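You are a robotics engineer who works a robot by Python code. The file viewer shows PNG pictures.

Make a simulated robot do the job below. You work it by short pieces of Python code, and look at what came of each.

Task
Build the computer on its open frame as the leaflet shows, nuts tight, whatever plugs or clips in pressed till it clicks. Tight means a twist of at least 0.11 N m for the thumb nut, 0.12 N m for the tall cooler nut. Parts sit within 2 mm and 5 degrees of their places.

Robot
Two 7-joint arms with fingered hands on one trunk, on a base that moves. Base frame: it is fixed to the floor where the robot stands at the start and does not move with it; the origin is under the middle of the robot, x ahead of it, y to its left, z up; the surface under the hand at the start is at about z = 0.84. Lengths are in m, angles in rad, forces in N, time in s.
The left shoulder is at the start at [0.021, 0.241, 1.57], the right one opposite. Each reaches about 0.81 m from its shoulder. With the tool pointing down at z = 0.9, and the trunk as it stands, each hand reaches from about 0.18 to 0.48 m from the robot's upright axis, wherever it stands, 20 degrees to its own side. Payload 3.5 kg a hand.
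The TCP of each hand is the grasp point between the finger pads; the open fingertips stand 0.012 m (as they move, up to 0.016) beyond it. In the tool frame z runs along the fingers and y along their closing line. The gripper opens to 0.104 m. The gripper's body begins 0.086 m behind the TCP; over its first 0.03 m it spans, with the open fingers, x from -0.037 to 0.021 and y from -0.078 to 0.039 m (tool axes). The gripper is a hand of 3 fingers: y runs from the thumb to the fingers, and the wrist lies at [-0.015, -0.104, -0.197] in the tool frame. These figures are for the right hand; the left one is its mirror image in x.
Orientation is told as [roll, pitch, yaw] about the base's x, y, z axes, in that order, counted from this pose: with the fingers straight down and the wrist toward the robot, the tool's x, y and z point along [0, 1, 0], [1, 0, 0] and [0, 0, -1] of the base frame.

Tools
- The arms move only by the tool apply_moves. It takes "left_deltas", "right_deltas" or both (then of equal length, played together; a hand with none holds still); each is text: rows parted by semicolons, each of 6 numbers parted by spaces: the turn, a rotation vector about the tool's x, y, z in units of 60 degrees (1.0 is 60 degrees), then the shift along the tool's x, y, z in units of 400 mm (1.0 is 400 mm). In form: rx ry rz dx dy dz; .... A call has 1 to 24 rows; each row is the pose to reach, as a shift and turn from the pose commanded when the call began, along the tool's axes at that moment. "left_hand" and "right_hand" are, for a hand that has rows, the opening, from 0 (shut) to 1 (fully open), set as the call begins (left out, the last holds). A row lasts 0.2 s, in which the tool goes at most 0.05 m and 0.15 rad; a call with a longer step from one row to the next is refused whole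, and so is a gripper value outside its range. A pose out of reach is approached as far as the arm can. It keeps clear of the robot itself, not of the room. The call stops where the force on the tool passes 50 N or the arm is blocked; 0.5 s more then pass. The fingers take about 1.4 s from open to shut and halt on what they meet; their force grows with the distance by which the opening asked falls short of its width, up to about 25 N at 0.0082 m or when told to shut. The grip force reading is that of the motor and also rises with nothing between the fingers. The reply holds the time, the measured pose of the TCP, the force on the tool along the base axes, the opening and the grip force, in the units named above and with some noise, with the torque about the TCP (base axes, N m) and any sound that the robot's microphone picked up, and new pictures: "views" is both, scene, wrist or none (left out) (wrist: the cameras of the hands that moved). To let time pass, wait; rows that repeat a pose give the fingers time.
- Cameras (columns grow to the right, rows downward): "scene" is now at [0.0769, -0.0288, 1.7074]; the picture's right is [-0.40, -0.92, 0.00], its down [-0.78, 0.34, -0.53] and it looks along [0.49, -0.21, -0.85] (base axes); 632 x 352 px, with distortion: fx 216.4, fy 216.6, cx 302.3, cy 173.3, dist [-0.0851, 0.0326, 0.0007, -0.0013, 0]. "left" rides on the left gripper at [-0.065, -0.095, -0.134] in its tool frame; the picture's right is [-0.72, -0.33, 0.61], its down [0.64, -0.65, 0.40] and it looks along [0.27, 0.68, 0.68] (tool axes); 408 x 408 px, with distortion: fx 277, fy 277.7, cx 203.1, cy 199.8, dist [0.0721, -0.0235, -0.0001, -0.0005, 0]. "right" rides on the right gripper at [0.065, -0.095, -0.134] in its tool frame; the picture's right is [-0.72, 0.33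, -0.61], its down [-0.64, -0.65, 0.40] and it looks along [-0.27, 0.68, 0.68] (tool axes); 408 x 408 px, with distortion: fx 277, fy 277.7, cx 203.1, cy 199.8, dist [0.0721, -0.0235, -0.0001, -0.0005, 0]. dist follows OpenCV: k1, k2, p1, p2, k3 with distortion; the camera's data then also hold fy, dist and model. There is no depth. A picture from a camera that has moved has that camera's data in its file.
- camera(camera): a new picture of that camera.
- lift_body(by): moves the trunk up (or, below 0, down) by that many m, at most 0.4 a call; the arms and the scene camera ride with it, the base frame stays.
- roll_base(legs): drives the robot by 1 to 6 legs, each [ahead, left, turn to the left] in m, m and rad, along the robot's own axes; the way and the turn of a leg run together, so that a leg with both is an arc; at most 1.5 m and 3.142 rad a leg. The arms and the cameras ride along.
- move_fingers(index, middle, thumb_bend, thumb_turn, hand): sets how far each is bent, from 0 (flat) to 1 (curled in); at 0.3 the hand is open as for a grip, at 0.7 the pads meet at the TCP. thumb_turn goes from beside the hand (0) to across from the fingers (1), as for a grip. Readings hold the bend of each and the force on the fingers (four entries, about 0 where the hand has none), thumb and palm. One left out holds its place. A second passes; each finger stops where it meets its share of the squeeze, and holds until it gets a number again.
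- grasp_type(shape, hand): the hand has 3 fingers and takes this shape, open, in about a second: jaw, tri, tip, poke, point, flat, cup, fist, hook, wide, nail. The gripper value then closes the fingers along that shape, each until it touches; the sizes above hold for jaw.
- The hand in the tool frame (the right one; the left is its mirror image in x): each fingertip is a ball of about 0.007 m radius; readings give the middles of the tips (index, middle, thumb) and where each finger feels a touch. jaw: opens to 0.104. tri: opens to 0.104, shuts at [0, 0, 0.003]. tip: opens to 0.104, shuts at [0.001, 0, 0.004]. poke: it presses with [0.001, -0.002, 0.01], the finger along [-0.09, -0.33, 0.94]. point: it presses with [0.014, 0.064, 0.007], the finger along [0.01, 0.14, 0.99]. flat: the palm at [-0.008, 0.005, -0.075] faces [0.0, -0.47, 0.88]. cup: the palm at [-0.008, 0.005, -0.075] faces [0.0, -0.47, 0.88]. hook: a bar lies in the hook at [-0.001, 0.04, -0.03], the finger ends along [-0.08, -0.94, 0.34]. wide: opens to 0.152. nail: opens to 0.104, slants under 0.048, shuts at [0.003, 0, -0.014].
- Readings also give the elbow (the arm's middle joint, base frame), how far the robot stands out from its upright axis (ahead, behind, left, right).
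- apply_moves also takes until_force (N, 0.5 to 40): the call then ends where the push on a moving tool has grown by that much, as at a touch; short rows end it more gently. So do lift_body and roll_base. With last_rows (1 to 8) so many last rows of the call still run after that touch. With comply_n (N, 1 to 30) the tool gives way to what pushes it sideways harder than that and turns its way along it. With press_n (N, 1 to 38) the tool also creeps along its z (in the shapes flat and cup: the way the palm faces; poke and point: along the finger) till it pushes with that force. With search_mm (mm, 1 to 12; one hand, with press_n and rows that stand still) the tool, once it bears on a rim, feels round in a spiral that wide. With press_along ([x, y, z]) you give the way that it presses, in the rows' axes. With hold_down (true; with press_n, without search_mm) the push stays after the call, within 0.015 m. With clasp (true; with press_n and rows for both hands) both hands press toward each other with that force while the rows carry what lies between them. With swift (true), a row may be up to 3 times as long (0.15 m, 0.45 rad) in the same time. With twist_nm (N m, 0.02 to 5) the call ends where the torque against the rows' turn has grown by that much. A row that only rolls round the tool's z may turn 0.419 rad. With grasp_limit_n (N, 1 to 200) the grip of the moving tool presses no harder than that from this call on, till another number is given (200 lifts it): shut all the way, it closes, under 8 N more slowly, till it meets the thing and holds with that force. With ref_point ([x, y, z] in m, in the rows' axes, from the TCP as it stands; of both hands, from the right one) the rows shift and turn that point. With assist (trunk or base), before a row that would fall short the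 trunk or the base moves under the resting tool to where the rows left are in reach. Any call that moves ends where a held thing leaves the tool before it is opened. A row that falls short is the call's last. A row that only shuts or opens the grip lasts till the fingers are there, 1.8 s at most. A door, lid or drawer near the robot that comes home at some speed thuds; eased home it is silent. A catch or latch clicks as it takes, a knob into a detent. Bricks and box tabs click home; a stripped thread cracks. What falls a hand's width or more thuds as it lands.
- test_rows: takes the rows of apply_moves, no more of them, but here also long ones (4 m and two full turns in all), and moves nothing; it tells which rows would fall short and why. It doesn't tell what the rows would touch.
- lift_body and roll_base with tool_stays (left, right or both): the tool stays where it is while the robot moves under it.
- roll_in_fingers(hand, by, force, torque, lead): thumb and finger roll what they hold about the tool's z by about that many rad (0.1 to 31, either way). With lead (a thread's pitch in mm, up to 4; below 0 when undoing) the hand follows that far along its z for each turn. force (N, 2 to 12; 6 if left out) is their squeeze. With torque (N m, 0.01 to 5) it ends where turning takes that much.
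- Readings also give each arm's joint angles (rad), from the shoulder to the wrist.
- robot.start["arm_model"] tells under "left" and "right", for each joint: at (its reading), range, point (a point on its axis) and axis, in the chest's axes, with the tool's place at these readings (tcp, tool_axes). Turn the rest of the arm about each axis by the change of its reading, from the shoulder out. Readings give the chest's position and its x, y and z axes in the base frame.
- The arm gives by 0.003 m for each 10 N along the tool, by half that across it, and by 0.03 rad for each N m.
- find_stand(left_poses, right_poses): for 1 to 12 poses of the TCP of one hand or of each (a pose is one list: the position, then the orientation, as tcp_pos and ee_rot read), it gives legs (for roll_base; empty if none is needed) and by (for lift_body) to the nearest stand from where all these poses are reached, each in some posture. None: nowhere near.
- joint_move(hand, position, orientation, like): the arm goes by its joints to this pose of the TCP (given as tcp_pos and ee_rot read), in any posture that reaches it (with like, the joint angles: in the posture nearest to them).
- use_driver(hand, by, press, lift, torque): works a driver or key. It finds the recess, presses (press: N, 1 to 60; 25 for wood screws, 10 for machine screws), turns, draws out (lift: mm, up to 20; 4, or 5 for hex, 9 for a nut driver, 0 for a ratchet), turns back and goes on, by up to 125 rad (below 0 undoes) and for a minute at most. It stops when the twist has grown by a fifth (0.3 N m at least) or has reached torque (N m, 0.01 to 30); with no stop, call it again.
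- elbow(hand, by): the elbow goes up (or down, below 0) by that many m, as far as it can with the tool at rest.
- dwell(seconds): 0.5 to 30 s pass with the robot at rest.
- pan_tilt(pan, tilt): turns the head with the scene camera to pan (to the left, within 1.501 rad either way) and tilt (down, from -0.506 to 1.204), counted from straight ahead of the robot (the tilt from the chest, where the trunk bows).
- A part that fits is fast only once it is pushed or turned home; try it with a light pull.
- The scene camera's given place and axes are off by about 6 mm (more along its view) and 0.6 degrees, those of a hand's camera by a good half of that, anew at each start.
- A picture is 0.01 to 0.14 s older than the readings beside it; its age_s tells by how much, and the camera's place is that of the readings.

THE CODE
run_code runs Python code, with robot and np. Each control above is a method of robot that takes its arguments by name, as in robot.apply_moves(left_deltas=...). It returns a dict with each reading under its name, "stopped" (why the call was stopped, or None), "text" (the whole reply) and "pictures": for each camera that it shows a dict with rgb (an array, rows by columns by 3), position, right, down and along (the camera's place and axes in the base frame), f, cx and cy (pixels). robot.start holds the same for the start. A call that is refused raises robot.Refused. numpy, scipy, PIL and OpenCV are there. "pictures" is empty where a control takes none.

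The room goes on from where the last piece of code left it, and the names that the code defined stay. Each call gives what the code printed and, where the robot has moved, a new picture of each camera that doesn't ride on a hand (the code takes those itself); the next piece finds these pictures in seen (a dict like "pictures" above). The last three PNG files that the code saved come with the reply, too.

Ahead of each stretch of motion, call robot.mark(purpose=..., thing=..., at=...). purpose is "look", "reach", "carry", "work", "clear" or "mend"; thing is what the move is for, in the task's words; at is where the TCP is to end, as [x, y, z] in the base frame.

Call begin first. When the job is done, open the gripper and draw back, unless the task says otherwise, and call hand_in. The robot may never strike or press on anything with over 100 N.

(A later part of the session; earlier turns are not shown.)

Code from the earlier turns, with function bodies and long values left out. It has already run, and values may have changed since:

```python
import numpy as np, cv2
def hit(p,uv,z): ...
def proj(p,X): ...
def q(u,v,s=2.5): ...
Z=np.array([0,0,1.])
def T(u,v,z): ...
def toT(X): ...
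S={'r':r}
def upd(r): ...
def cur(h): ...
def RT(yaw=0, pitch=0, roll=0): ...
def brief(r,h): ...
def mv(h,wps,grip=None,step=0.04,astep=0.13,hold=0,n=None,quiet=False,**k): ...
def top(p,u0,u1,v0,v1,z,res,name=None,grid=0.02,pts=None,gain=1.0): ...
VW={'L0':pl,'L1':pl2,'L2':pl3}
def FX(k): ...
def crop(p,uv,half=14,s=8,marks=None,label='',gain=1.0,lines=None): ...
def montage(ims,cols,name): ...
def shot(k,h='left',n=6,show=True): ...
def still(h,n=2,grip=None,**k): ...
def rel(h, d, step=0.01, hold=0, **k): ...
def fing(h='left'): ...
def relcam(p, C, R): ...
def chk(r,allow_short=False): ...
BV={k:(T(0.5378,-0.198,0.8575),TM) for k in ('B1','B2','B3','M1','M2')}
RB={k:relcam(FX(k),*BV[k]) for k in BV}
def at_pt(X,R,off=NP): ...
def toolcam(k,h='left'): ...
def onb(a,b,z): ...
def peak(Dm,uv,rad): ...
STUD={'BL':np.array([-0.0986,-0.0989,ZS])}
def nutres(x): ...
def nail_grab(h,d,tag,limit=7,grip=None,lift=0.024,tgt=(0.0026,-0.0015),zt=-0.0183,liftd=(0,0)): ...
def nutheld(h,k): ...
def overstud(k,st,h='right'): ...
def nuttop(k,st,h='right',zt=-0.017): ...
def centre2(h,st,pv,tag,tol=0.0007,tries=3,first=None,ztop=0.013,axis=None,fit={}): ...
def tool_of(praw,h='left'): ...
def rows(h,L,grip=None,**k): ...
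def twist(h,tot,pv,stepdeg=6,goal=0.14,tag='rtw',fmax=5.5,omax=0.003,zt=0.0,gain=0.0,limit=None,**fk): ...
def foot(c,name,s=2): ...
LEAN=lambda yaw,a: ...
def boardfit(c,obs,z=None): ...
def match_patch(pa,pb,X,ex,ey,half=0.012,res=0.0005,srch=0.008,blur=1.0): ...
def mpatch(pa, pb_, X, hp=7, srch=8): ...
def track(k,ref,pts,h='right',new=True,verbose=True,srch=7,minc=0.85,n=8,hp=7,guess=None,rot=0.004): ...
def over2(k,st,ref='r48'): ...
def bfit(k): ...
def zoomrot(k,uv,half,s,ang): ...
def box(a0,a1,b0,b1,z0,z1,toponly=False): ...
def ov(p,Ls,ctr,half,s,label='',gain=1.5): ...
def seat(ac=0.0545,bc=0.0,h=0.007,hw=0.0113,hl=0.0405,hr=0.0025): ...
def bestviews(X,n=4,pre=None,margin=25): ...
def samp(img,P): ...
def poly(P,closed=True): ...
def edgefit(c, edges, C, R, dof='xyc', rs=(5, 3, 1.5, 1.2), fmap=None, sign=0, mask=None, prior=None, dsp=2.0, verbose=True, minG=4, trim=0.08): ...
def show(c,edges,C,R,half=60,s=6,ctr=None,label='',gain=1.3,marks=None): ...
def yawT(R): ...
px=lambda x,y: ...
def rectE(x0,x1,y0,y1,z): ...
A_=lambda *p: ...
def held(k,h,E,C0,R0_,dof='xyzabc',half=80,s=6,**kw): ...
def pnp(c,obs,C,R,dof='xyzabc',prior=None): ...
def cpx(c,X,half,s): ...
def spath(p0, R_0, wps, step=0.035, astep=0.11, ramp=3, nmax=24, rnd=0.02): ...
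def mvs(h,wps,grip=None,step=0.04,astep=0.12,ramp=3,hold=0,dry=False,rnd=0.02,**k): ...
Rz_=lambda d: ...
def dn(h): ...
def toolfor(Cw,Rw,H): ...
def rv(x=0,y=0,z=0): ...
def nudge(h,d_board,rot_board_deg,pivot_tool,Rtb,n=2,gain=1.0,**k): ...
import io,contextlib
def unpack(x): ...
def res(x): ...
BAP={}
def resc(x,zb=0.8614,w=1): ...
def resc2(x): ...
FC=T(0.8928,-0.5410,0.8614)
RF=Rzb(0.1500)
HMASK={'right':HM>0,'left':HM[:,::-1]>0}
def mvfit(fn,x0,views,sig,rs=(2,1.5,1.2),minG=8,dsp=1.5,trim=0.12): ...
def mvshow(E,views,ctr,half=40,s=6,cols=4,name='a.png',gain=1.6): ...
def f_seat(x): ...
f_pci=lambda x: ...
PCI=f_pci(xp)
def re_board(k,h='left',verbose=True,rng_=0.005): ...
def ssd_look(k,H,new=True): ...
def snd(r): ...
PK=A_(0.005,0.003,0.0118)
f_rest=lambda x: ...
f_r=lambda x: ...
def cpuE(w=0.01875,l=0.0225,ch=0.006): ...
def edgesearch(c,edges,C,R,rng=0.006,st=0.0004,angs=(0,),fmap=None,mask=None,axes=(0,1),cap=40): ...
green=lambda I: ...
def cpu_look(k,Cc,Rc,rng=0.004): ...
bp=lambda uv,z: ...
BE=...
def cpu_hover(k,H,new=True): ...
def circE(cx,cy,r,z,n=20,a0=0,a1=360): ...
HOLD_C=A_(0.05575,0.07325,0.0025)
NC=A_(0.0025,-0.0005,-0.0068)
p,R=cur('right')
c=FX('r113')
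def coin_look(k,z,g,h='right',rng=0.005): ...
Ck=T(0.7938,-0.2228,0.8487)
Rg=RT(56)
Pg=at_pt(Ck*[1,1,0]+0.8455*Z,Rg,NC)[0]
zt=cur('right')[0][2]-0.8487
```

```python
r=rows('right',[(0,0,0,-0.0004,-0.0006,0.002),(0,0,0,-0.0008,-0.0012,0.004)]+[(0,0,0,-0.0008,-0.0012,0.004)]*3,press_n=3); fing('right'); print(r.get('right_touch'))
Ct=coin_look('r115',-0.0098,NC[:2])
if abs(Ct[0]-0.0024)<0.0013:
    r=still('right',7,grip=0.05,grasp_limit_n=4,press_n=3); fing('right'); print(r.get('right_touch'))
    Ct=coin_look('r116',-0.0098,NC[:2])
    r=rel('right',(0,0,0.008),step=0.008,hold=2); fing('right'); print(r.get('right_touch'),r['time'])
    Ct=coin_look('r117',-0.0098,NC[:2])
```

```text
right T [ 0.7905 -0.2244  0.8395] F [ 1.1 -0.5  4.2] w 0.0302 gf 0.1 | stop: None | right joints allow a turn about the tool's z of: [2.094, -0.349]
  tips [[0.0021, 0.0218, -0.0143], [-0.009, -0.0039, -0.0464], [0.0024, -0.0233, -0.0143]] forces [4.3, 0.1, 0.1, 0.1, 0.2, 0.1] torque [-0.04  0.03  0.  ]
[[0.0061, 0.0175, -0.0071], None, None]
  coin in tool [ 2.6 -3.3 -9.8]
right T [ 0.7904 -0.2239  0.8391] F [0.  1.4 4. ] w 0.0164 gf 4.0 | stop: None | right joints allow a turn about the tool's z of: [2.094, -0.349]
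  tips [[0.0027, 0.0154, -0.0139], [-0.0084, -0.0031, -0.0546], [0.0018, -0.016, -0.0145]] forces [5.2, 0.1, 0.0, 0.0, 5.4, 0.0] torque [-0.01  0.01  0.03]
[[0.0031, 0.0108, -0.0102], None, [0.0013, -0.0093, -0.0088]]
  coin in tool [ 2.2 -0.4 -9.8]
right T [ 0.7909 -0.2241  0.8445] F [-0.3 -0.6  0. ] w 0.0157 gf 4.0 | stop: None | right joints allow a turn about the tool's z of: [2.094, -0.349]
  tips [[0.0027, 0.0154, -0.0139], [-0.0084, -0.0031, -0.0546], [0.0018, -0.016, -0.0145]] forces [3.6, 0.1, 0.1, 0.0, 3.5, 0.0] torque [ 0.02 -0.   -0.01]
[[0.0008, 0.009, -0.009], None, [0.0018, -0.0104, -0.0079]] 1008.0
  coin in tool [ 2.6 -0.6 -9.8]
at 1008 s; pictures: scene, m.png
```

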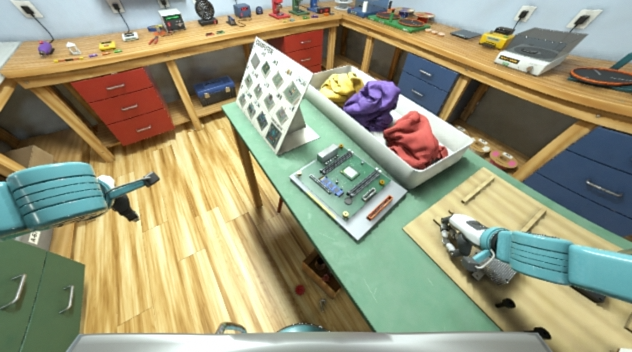

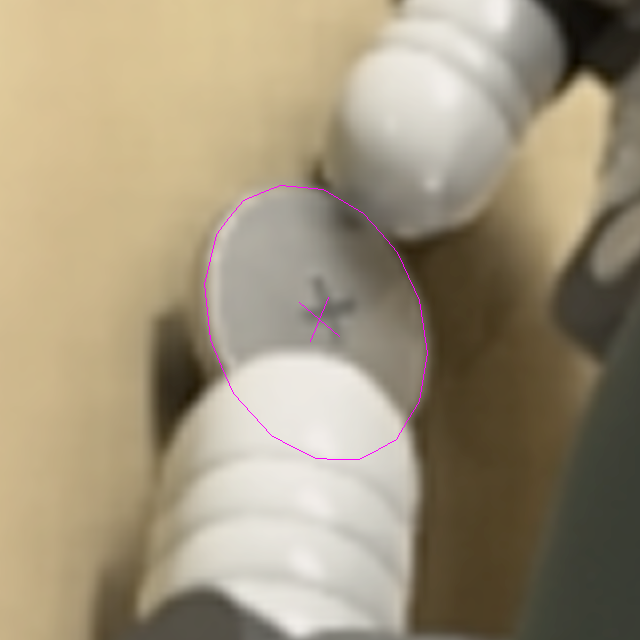

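```python
HK=A_(0.0022,-0.0003,-0.0095); Rh=RT(110); Ph=onb(*HOLD_C[:2],0.0115)-Rh@HK
p,R=cur('right'); wps=[(p+0.045*Z,R),(Ph+0.03*Z,Rh),(Ph,Rh)]
robot.mark(purpose='carry',thing='coin cell',at=list(Ph-0.006*Z))
r=chk(mvs('right',wps,step=0.025,ramp=4,rnd=0.012)); fing('right'); print(r.get('right_touch'),r['time'])
Ct=coin_look('r118',-0.0095,HK[:2],rng=0.003); pb,tb,Rtb,o=re_board('r118','right'); print('coin in board',((tb+Rtb@Ct)*1e3).round(1))
show(pb,circE(*HOLD_C[:2],0.0124,0.0025,24)+circE(*HOLD_C[:2],0.0105,0.0025,24)+BE,np.zeros(3),np.eye(3),100,5,ctr=(0.05,0.04,0),gain=1.6).save('l.png')
```

```text
right T [ 0.9352 -0.4603  0.8665] F [ 0.8 -0.6  0. ] w 0.0156 gf 3.8 | stop: None | right joints allow a turn about the tool's z of: [2.793, -2.793]
   err mm [0.4 1.2 3.1] deg 0.33
  tips [[0.0027, 0.0154, -0.0139], [-0.0084, -0.0031, -0.0546], [0.0018, -0.016, -0.0145]] forces [3.5, 0.0, 0.0, 0.1, 3.4, 0.0] torque [ 0.02 -0.   -0.03]
[[0.0017, 0.0095, -0.0084], None, [0.0024, -0.0102, -0.0084]] 1012.0
  coin in tool [ 2.4 -0.8 -9.5]
board: shift [0.6 0.4 0.7] turn [-0.03  0.02 -0.01] n 3/33 rms 0.10
coin in board [54.4 75.8 14.6]
at 1012 s; pictures: scene, m.png, l.png
```

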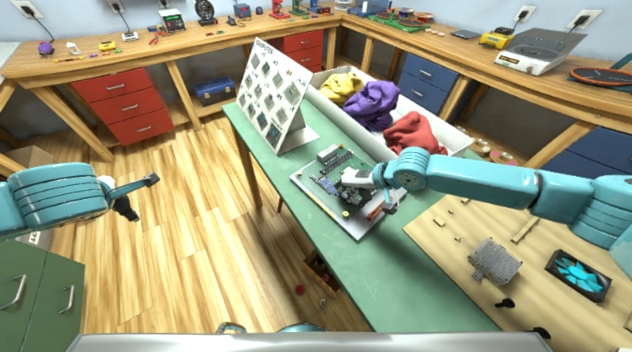

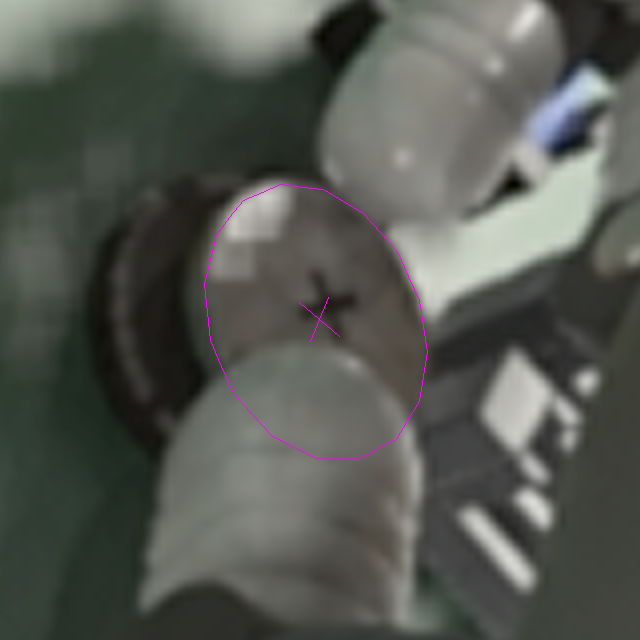

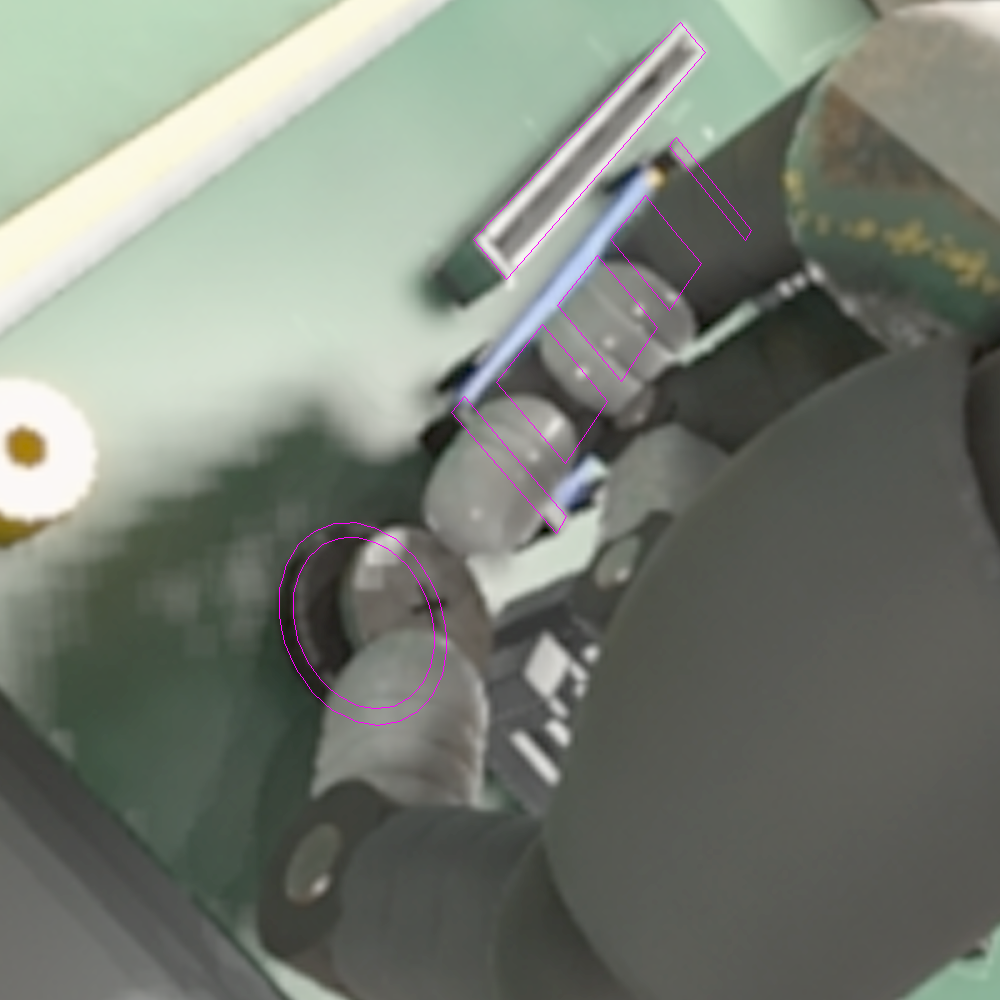

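```python
VA=[k for k in BAP]
xo=mvfit(lambda x:[(A_(x[0],-.09,0),A_(x[0],.09,0)),(A_(-.09,x[1],0),A_(.09,x[1],0)),(A_(.02,x[2],0),A_(.09,x[2],0)),(A_(x[3],-.09,0),A_(x[3],.09,0))],[.11,.11,-.11,-.11],['r62','r95','r67','r87','r91','r108','r18','G1','r61','B1','B9','M1'],np.array([.003]*4),rs=(4,2,1.2))
NUT={}
for nm,vs in (('FR',['r62','r95']),('FL',['r62','r108','r18','r27','r112','r48']),('BR',['r39','r40','r48']),('BL',['r62','r67','r95','r61'])):
    s=STUD[nm]; NUT[nm]=mvfit(lambda x:circE(x[0],x[1],x[3],x[2],12),[s[0],s[1],.0125,.0072],vs,np.array([.001,.001,.001,.0005]),rs=(3,2,1.2))
E_BRD=[(A_(xo[0],-.105,0),A_(xo[0],.105,0)),(A_(-.105,xo[1],0),A_(.105,xo[1],0)),(A_(.02,xo[2],0),A_(.105,xo[2],0))]+PCI+sum([circE(v[0],v[1],v[3],v[2],12) for v in NUT.values()],[])
def re_board2(k,h='right',E=None,C0=None,R0_=None,rs=(3,2,1.2),dof='xyzc',pr=(0.003,0.003,0.001,0.005)):
    c=FX(k); E=E_BRD if E is None else E; C0=FC+0.0005*Z if C0 is None else C0
    E=[e for e in E if all((C0+RF@x-c['position'])@c['along']>0.55*np.linalg.norm(C0+RF@x-c['position']) for x in e)]
    with contextlib.redirect_stdout(io.StringIO()) as f_: C,R=edgefit(c,E,C0,RF if R0_ is None else R0_,dof,rs=rs,mask=HMASK[h],prior=list(pr),minG=8)
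    print(f_.getvalue().split('per edge')[0]); BV[k]=(C,R); RB[k]=relcam(c,C,R); pt,Rt=tool_of(VW[k],h); return RB[k],R.T@(pt-C),R.T@Rt
pb,tb,Rtb=re_board2('r118')
def plus(k,z,g,h='right'):
    pc=toolcam(k,h); G=cv2.cvtColor(pc['rgb'],cv2.COLOR_RGB2GRAY).astype(np.float32); Dm=cv2.GaussianBlur(G,(0,0),4)-cv2.GaussianBlur(G,(0,0),1.5)
    uv,v=peak(Dm,proj(pc,A_(g[0],g[1],z)),4); return hit(pc,uv[None],z)
Ct=plus('r118',-0.0095,HK); print((Ct*1e3).round(1),'coin in board',((tb+Rtb@Ct)*1e3).round(1),[ (plus(k,-0.0098,HK)*1e3).round(1) for k in ('r116','r117')])
show(pb,circE(*HOLD_C[:2],0.0124,0.0025,24)+circE(*HOLD_C[:2],0.0105,0.0025,24)+E_BRD,np.zeros(3),np.eye(3),150,4,ctr=(0.07,0.04,0),gain=1.6).save('l.png')
```

```text
mvfit n 1567 med 0.20 [ 109.7   110.7  -109.32 -109.96]
mvfit n 92 med 0.15 [97.49 98.93 11.46  7.54]
mvfit n 145 med 0.19 [ 97.96 -98.47  12.48   7.53]
mvfit n 13 med 0.12 [-69.97  98.21  12.94   7.18]
mvfit n 102 med 0.19 [-98.23 -97.76  12.85   7.3 ]
edgefit n 248/512 med 0.09 px; shift [ 0.4 -0.1 -0.1] turn [0.   0.   0.07] 
[ 1.9  0.6 -9.5] coin in board [54.5 74.8 14.9] [array([ 1.7, -0.2, -9.8]), array([ 2.2, -0.3, -9.8])]
at 1012 s; pictures: l.png
```

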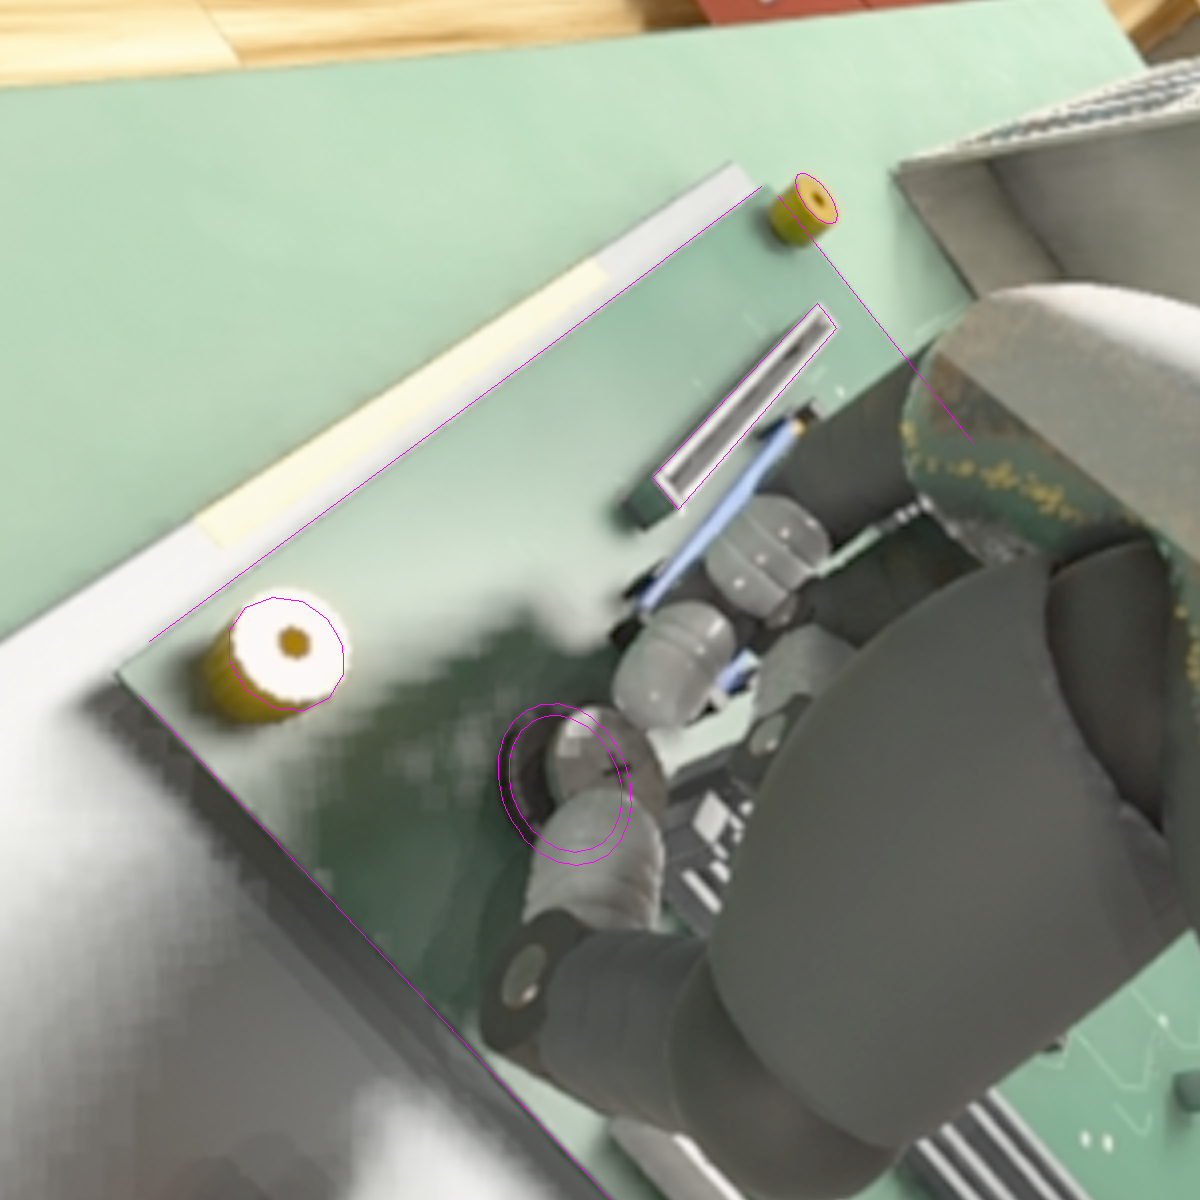

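```python
NUT['FR']=A_(0.098,0.0983,0.013,0.0075); E_BRD=[(A_(xo[0],-.105,0),A_(xo[0],.105,0)),(A_(-.105,xo[1],0),A_(.105,xo[1],0)),(A_(.02,xo[2],0),A_(.105,xo[2],0))]+PCI+sum([circE(v[0],v[1],v[3],v[2],12) for v in NUT.values()],[])
def coin_hover(k):
    shot(k,'right',n=8,show=False); pb,tb,Rtb=re_board2(k); Ct=plus(k,-0.0097,HK); Cb=tb+Rtb@Ct; print((Ct*1e3).round(1),'coin in board',(Cb*1e3).round(1),'t',S['r']['time'])
    show(pb,circE(*HOLD_C[:2],0.0124,0.0025,24)+circE(*HOLD_C[:2],0.0105,0.0025,24)+circE(*Cb[:2],0.01,Cb[2],24),np.zeros(3),np.eye(3),45,10,ctr=HOLD_C,gain=2.2).save('m.png'); return Ct,Cb,Rtb
r=nudge('right',(0.001,-0.0013,-0.0065),(0,0,0),Ct,Rtb,n=3); print(r.get('right_touch'))
Ct,Cb,Rtb=coin_hover('r119')
```

```text
right T [ 0.9359 -0.4614  0.8621] F [-1.6 -1.   6.1] w 0.0157 gf 3.7 | stop: None | right joints allow a turn about the tool's z of: [2.793, -2.793]
[[0.0005, 0.0317, -0.0097], None, [0.0019, -0.0088, -0.0086]]
edgefit n 271/523 med 0.09 px; shift [ 1.3 -1.7  0.3] turn [0.   0.   0.17] 
[ 2.1  0.3 -9.7] coin in board [56.3 73.2 10.3] t 1013.0
at 1013 s; pictures: scene, m.png
```

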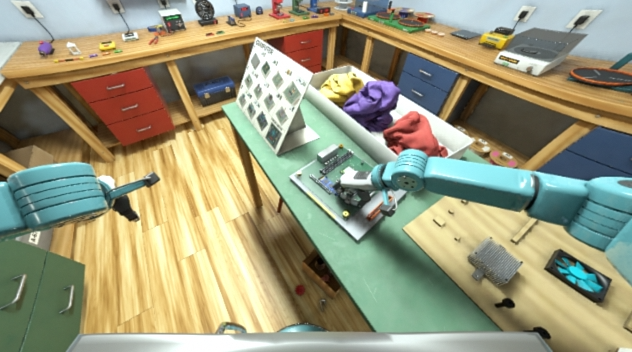

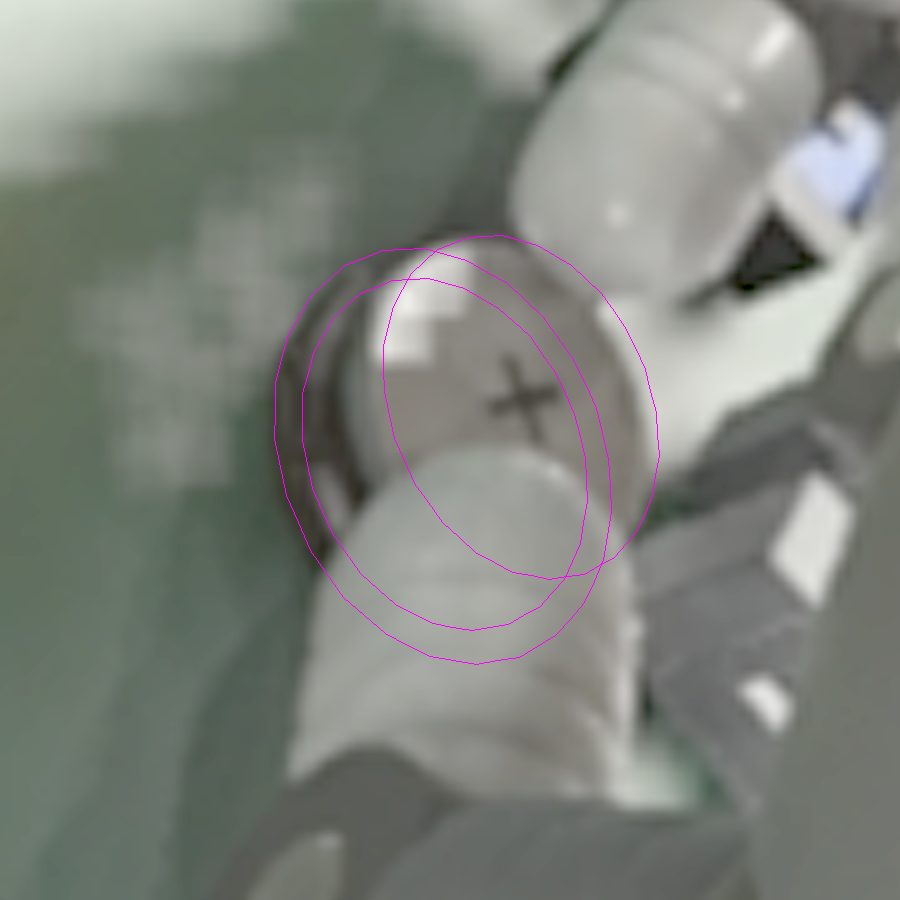

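```python
d=Rtb.T@A_(-0.0004,-0.0003,-0.001)
r=rows('right',[(-2,0,0,*(d*0)),(-4,0,0,*(d*0.3)),(-6,0,0,*d),(-6,0,0,*d)],ref_point=list(Ct+[0,0,0.002])); fing('right'); print(r.get('right_touch'))
Ct,Cb,Rtb=coin_hover('r120')
```

```text
right T [ 0.937  -0.4634  0.8587] F [-0.2  0.7  2.1] w 0.0157 gf 3.9 | stop: None | right joints allow a turn about the tool's z of: [2.793, 0.0]
  tips [[0.0027, 0.0154, -0.0139], [-0.0084, -0.0031, -0.0546], [0.0015, -0.0151, -0.0162]] forces [3.8, 0.0, 0.0, 0.0, 1.6, 0.0] torque [-0.03 -0.03  0.04]
[[0.0019, 0.0128, -0.0097], None, [-0.0002, -0.0105, -0.0088]]
edgefit n 244/513 med 0.08 px; shift [ 1.7 -1.5  0.5] turn [0.   0.   0.15] 
[ 2.3  0.4 -9.7] coin in board [56.3 72.7  7.6] t 1013.8
at 1014 s; pictures: scene, m.png
```

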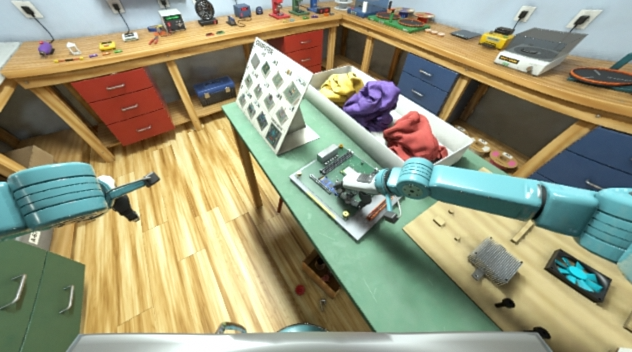

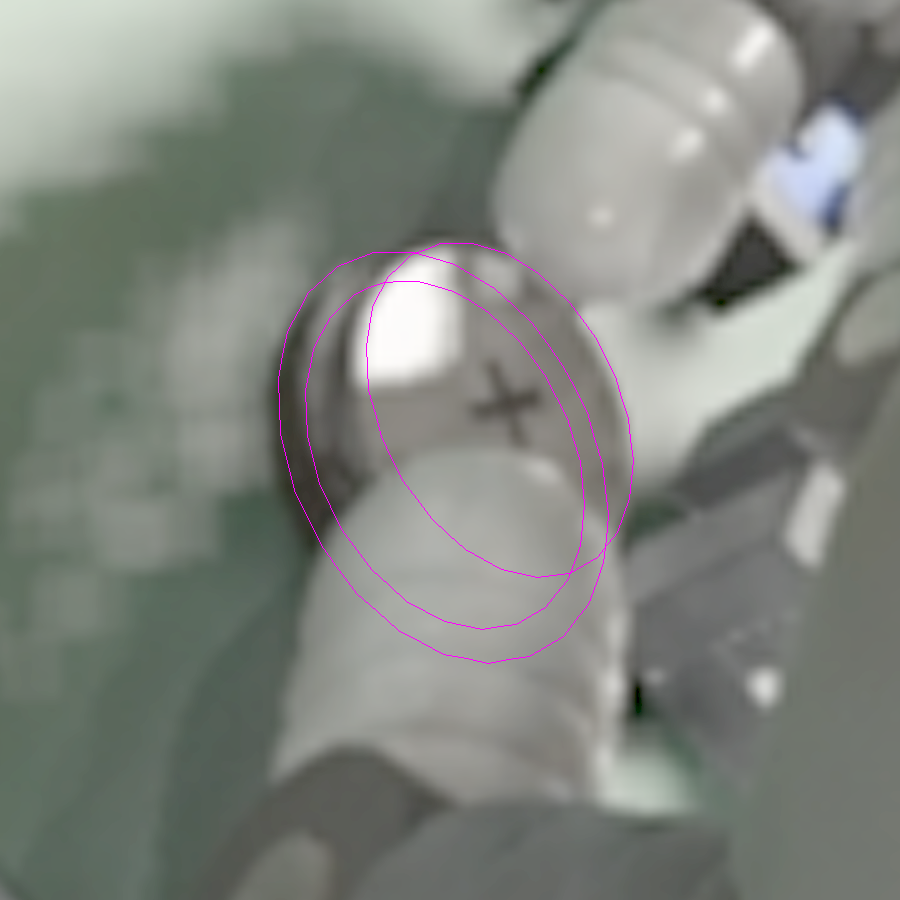

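```python
r=still('right',3,grip=0.22,grasp_limit_n=7); print(snd(r))
p,R=cur('right'); Rk=RT(110); Pk=onb(*HOLD_C[:2],0.022)-Rk@PK
robot.mark(purpose='work',thing='coin cell',at=list(Pk-0.017*Z))
r=chk(mvs('right',[(p+0.012*Z,R),(Pk,Rk)],step=0.012,ramp=2,rnd=0.005))
shot('r121','right',n=8,show=False); pb,tb,Rtb=re_board2('r121')
show(pb,circE(*HOLD_C[:2],0.0124,0.0025,24)+circE(*HOLD_C[:2],0.01,0.0044,24),np.zeros(3),np.eye(3),40,10,ctr=HOLD_C,gain=2.0).save('m.png')
```

```text
right T [ 0.9372 -0.4631  0.8584] F [0.1 1.9 2.1] w 0.0235 gf 0.0 | stop: None | right joints allow a turn about the tool's z of: [2.793, 0.0]
[]
right T [ 0.9297 -0.4596  0.8944] F [0.2 0.4 0.3] w 0.0231 gf 0.0 | stop: None | right joints allow a turn about the tool's z of: [2.793, -2.967]
   err mm [-1.4 -0.3 -0.8] deg 0.19
edgefit n 298/488 med 0.10 px; shift [ 2.1 -2.   0.4] turn [0.   0.   0.15]
at 1017 s; pictures: scene, m.png
```

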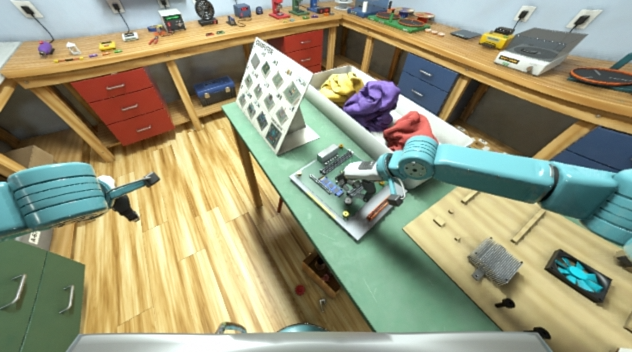

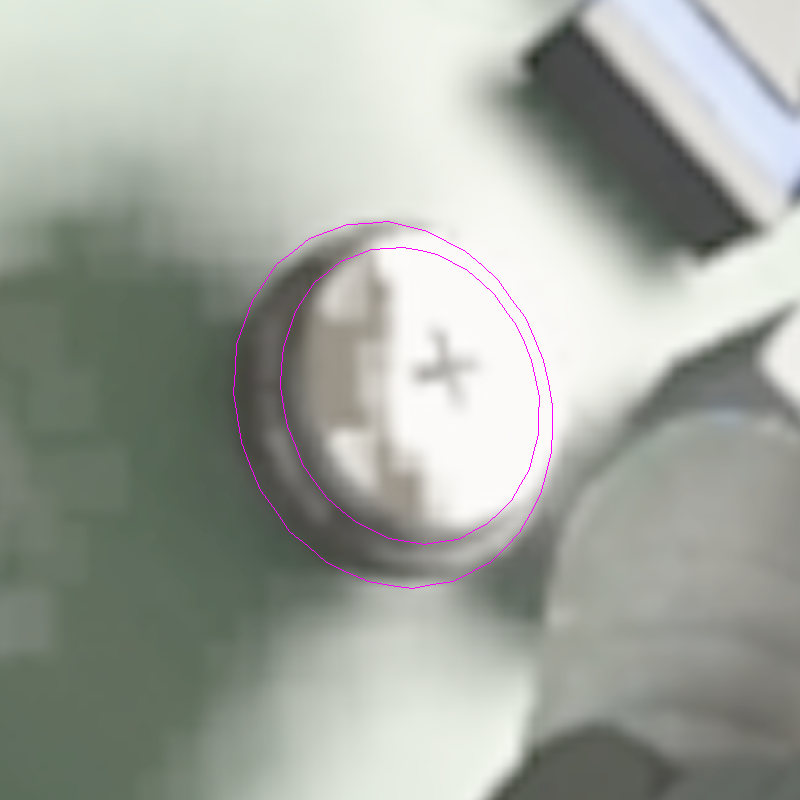

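```python
import inspect
print(cur('right'))
```

```text
(array([ 0.7232, -0.7433,  0.8944]), array([[ 0.9999,  0.0098,  0.003 ],
       [ 0.0098, -1.    ,  0.001 ],
       [ 0.003 , -0.001 , -1.    ]]))
at 1017 s; pictures: none, as the robot has not moved
```

```python
shot('r122','right',n=8)
```

```text
at 1017 s; pictures: l.png
```

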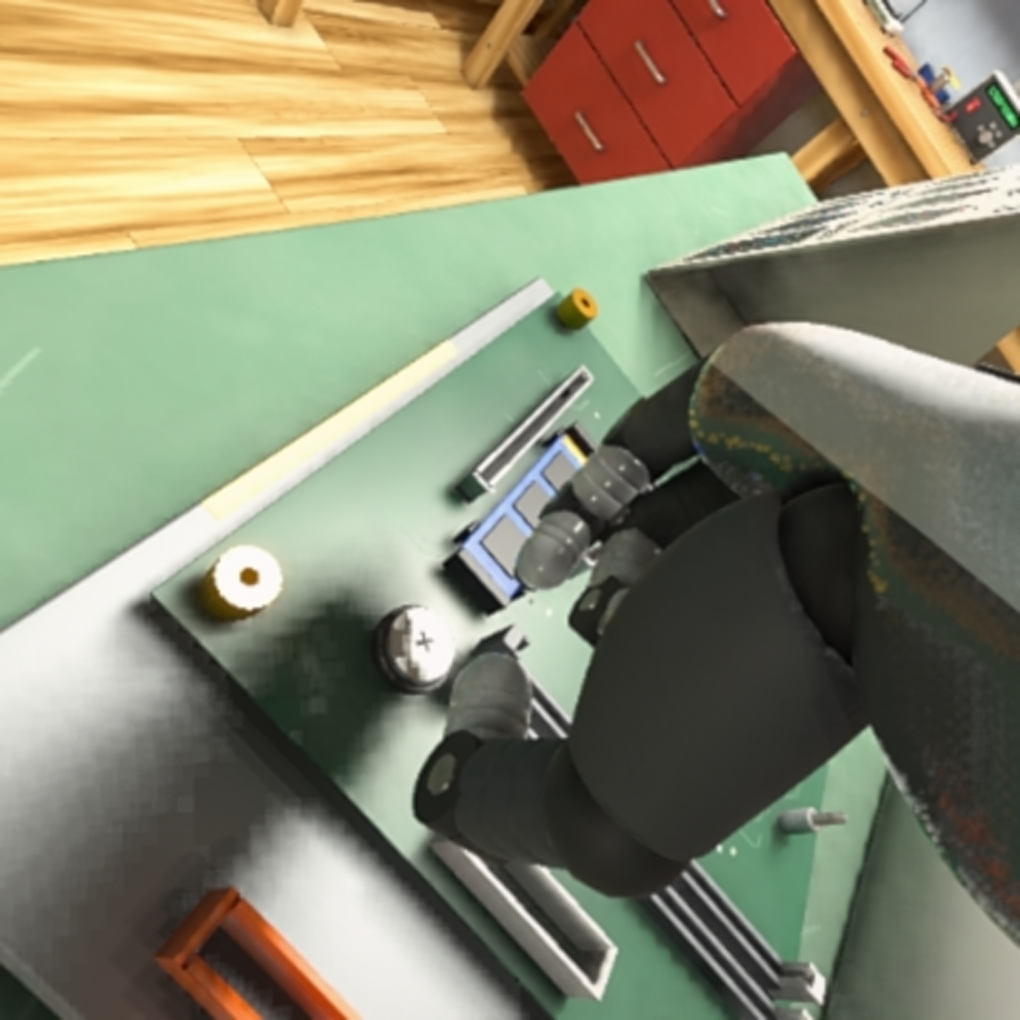

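```python
pb,tb,Rtb=re_board2('r122')
print('tool in board',(tb*1e3).round(1), 'cam',(pb['position']*1e3).round(1))
ims=[crop(pb,proj(pb,HOLD_C),26,18,gain=1.8)]
E=circE(*HOLD_C[:2],0.0124,0.0025,32)+circE(*HOLD_C[:2],0.0124,0.0,32)+circE(*HOLD_C[:2],0.010,0.0044,32)
ims.append(show(pb,E,np.zeros(3),np.eye(3),26,18,ctr=HOLD_C,gain=1.8))
montage(ims,2,'m.png')
print(HOLD_C)
```

```text
edgefit n 298/488 med 0.10 px; shift [ 2.2 -2.   0.4] turn [0.   0.   0.15] 
tool in board [48.8 76.  33.6] cam [ 93.1 175.3 163.2]
[0.0558 0.0732 0.0025]
at 1017 s; pictures: m.png
```

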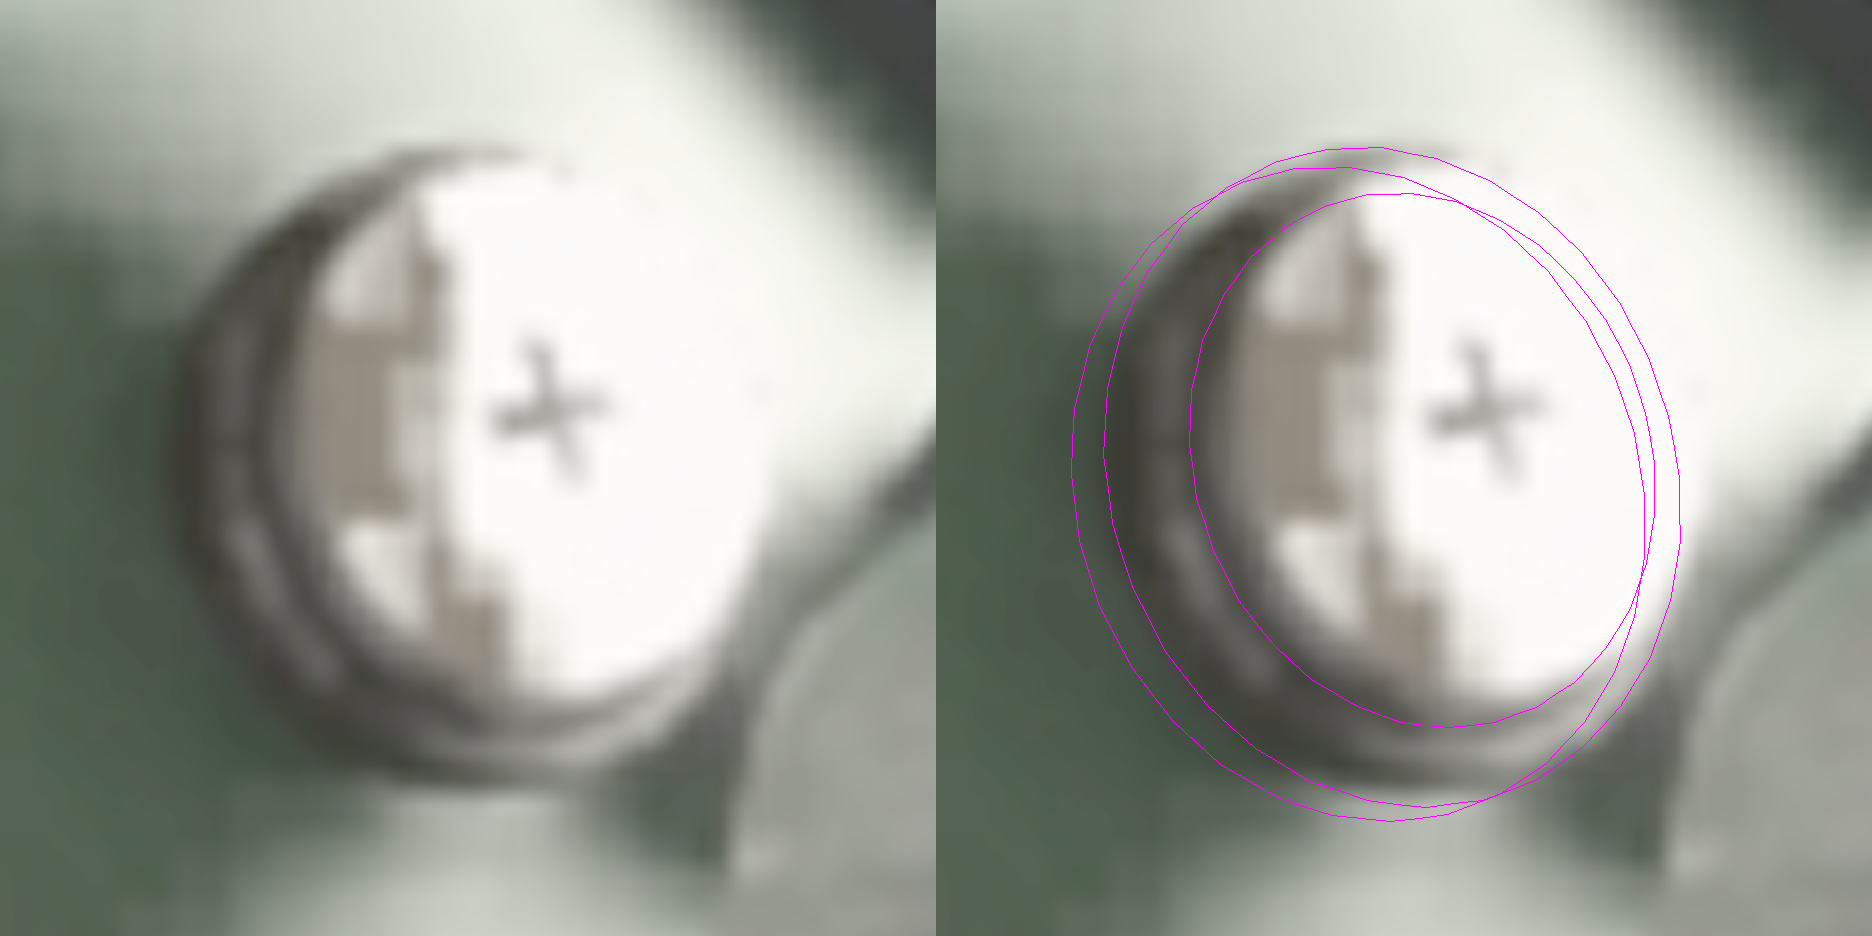

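```python
ctr=proj(pb,HOLD_C)
f_=lambda x,y:(ctr[0]-26+(x+.5)/18,ctr[1]-26+(y+.5)/18)
# outer base boundary points (z=0), ring-top centre line points
base=[(174,450),(180,540),(215,640),(270,715),(350,770),(440,790),(520,790),(185,370)]
ringc=[(232,400),(235,500),(262,590),(325,680),(420,735),(520,755),(600,740),(680,695),(260,300),(330,215),(440,165)]
from scipy.optimize import least_squares
def circ(P):
    s=least_squares(lambda x:np.hypot(P[:,0]-x[0],P[:,1]-x[1])-x[2],[55,73,11]); return s.x.round(2),np.abs(s.fun).max().round(2)
print(circ(hit(pb,np.array([f_(*p) for p in base]),0.0)[:,:2]*1e3))
print(circ(hit(pb,np.array([f_(*p) for p in ringc]),0.0025)[:,:2]*1e3))
for z in (0.0044,0.005,0.006,0.007):
    print(z,(hit(pb,np.array([f_(552,410)]),z)*1e3).round(1))
for k in ['r117','r118','r119','r120','r121']:
    if k in VW: print(k,toT(tool_of(VW[k],'right')[0]))
ims=[]
for k in ['r108','r95','r87','r91','r62','r67']:
    if k in BAP:
        try:
            ims.append(show(BAP[k],circE(*HOLD_C[:2],0.0124,0.0025,32)+circE(*HOLD_C[:2],0.0124,0.0,32),np.zeros(3),np.eye(3),26,12,ctr=HOLD_C,gain=1.8,label=k))
        except Exception as e: print(k,e)
montage(ims,3,'m.png')
```

```text
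(array([55.39, 73.22, 11.23]), np.float64(0.18))
(array([55.16, 72.01, 11.21]), np.float64(0.23))
0.0044 [55.1 70.1  4.4]
0.005 [55.2 70.5  5. ]
0.006 [55.5 71.2  6. ]
0.007 [55.7 71.8  7. ]
r117 [ 0.7904 -0.2237  0.845 ]
r118 [ 0.9337 -0.4592  0.8672]
r119 [ 0.9366 -0.4623  0.8628]
r120 [ 0.9371 -0.4634  0.8603]
r121 [ 0.9317 -0.4602  0.8959]
at 1017 s; pictures: m.png
```

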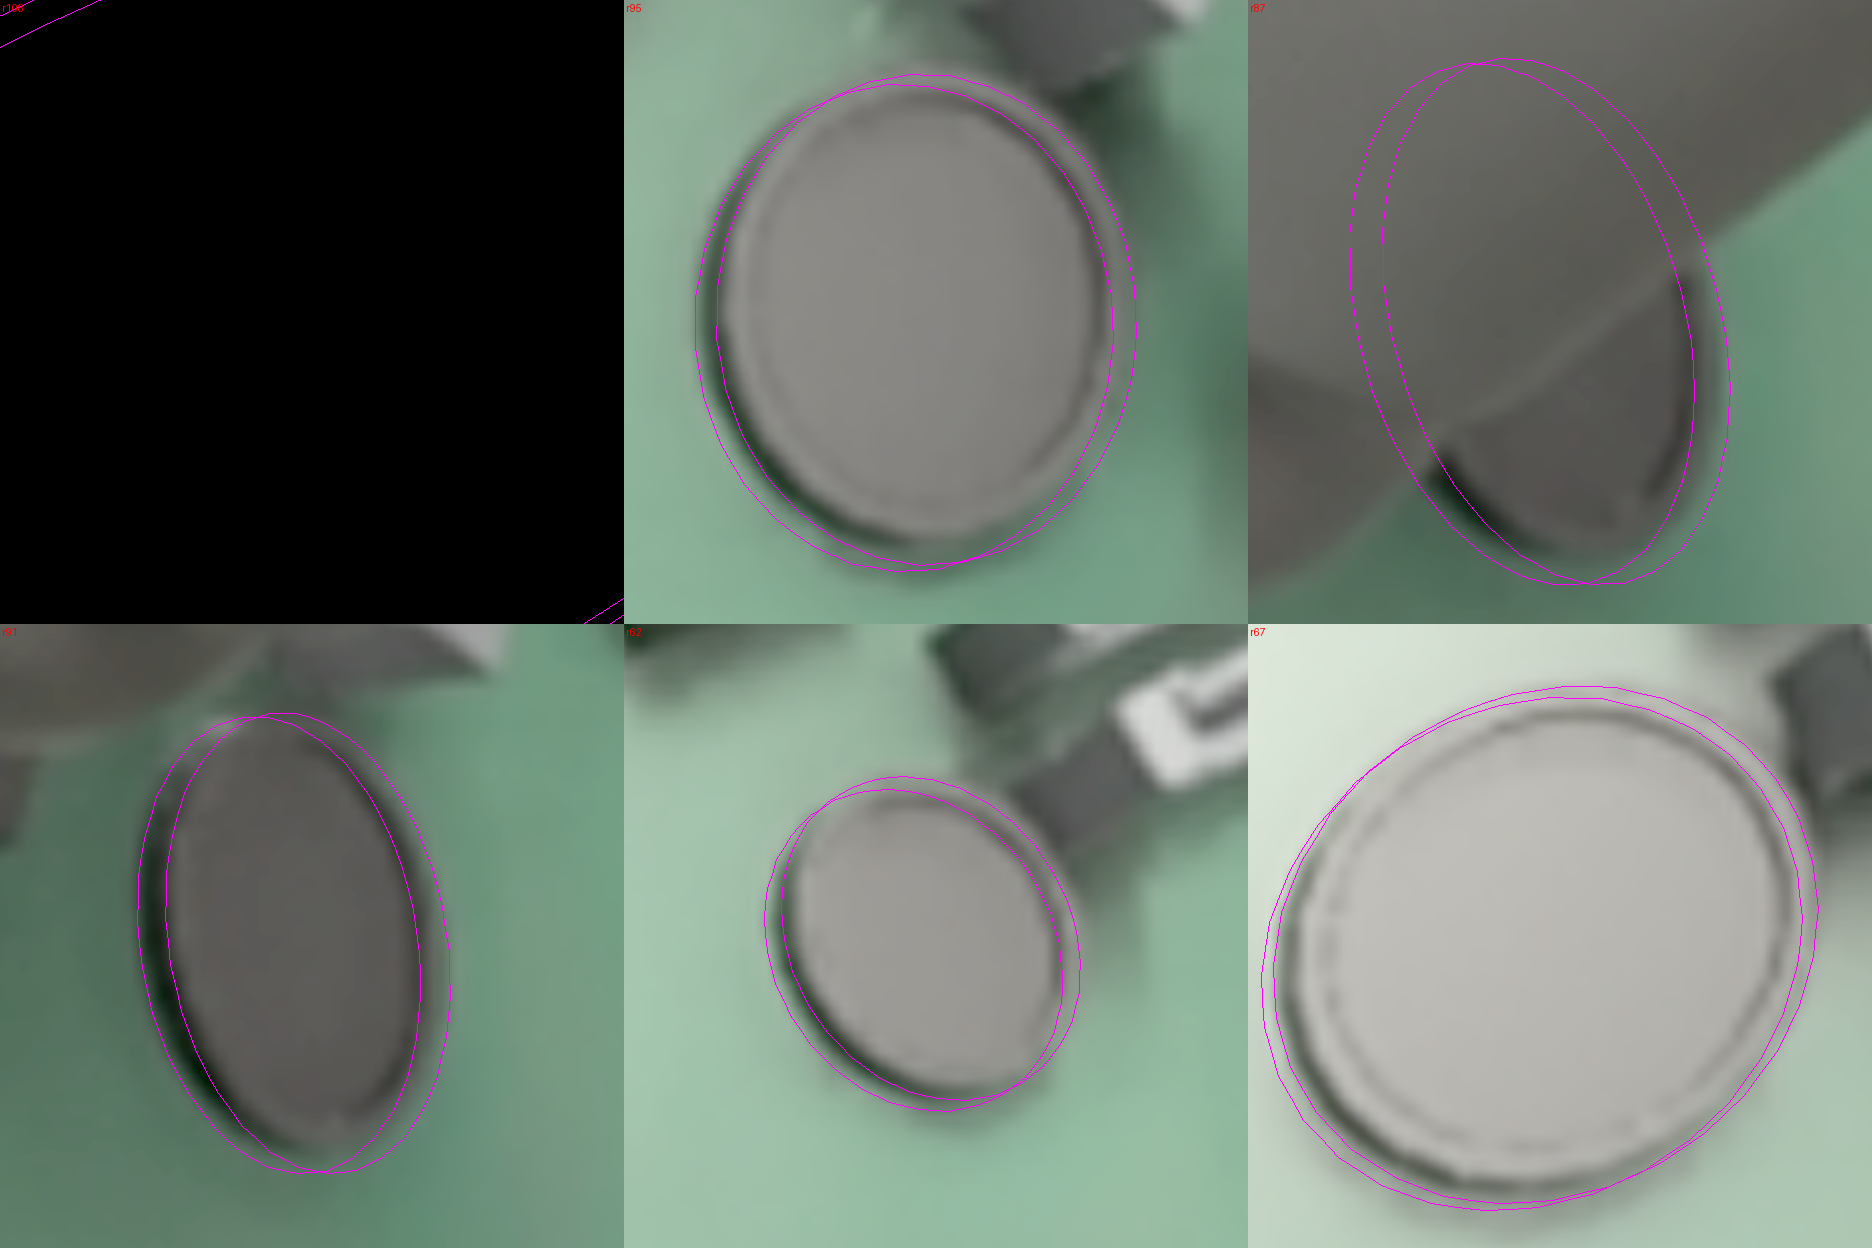

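```python
PKb=tb+Rtb@PK; print('PK in board',(PKb*1e3).round(1))
tgt=A_(0.0553,0.0712,0.005)
p,R=cur('right'); dW=R@(Rtb.T@(tgt-PKb)); print(toT(dW))
robot.mark(purpose='work',thing='coin cell',at=list(p+dW))
r=upd(robot.grasp_type(shape='poke',hand='right')); brief(r,'right')
p1,R=cur('right')
r=mvs('right',[(p+dW+0.007*Z,R)],step=0.01,ramp=1)
shot('r123','right',n=6,show=True); pb,tb,Rtb=re_board2('r123'); print('PK in board',((tb+Rtb@PK)*1e3).round(1))
```

```text
PK in board [54.4 74.1 21.8]
[ 0.0014 -0.0027 -0.0168]
right T [ 0.9297 -0.4596  0.8944] F [ 0.2  0.9 -0.4] w 0.0001 gf 0.0 | stop: None | 
right T [ 0.9317 -0.4614  0.884 ] F [ 0.1 -0.2  0.6] w 0.0001 gf 0.0 | stop: None | right joints allow a turn about the tool's z of: [2.793, -2.967]
   err mm [ 0.6  0.9 -0.6] deg 0.0
edgefit n 300/502 med 0.10 px; shift [ 1.2 -1.7 -0.1] turn [0.   0.   0.13] 
PK in board [55.8 72.3 11.3]
at 1019 s; pictures: scene, l.png
```

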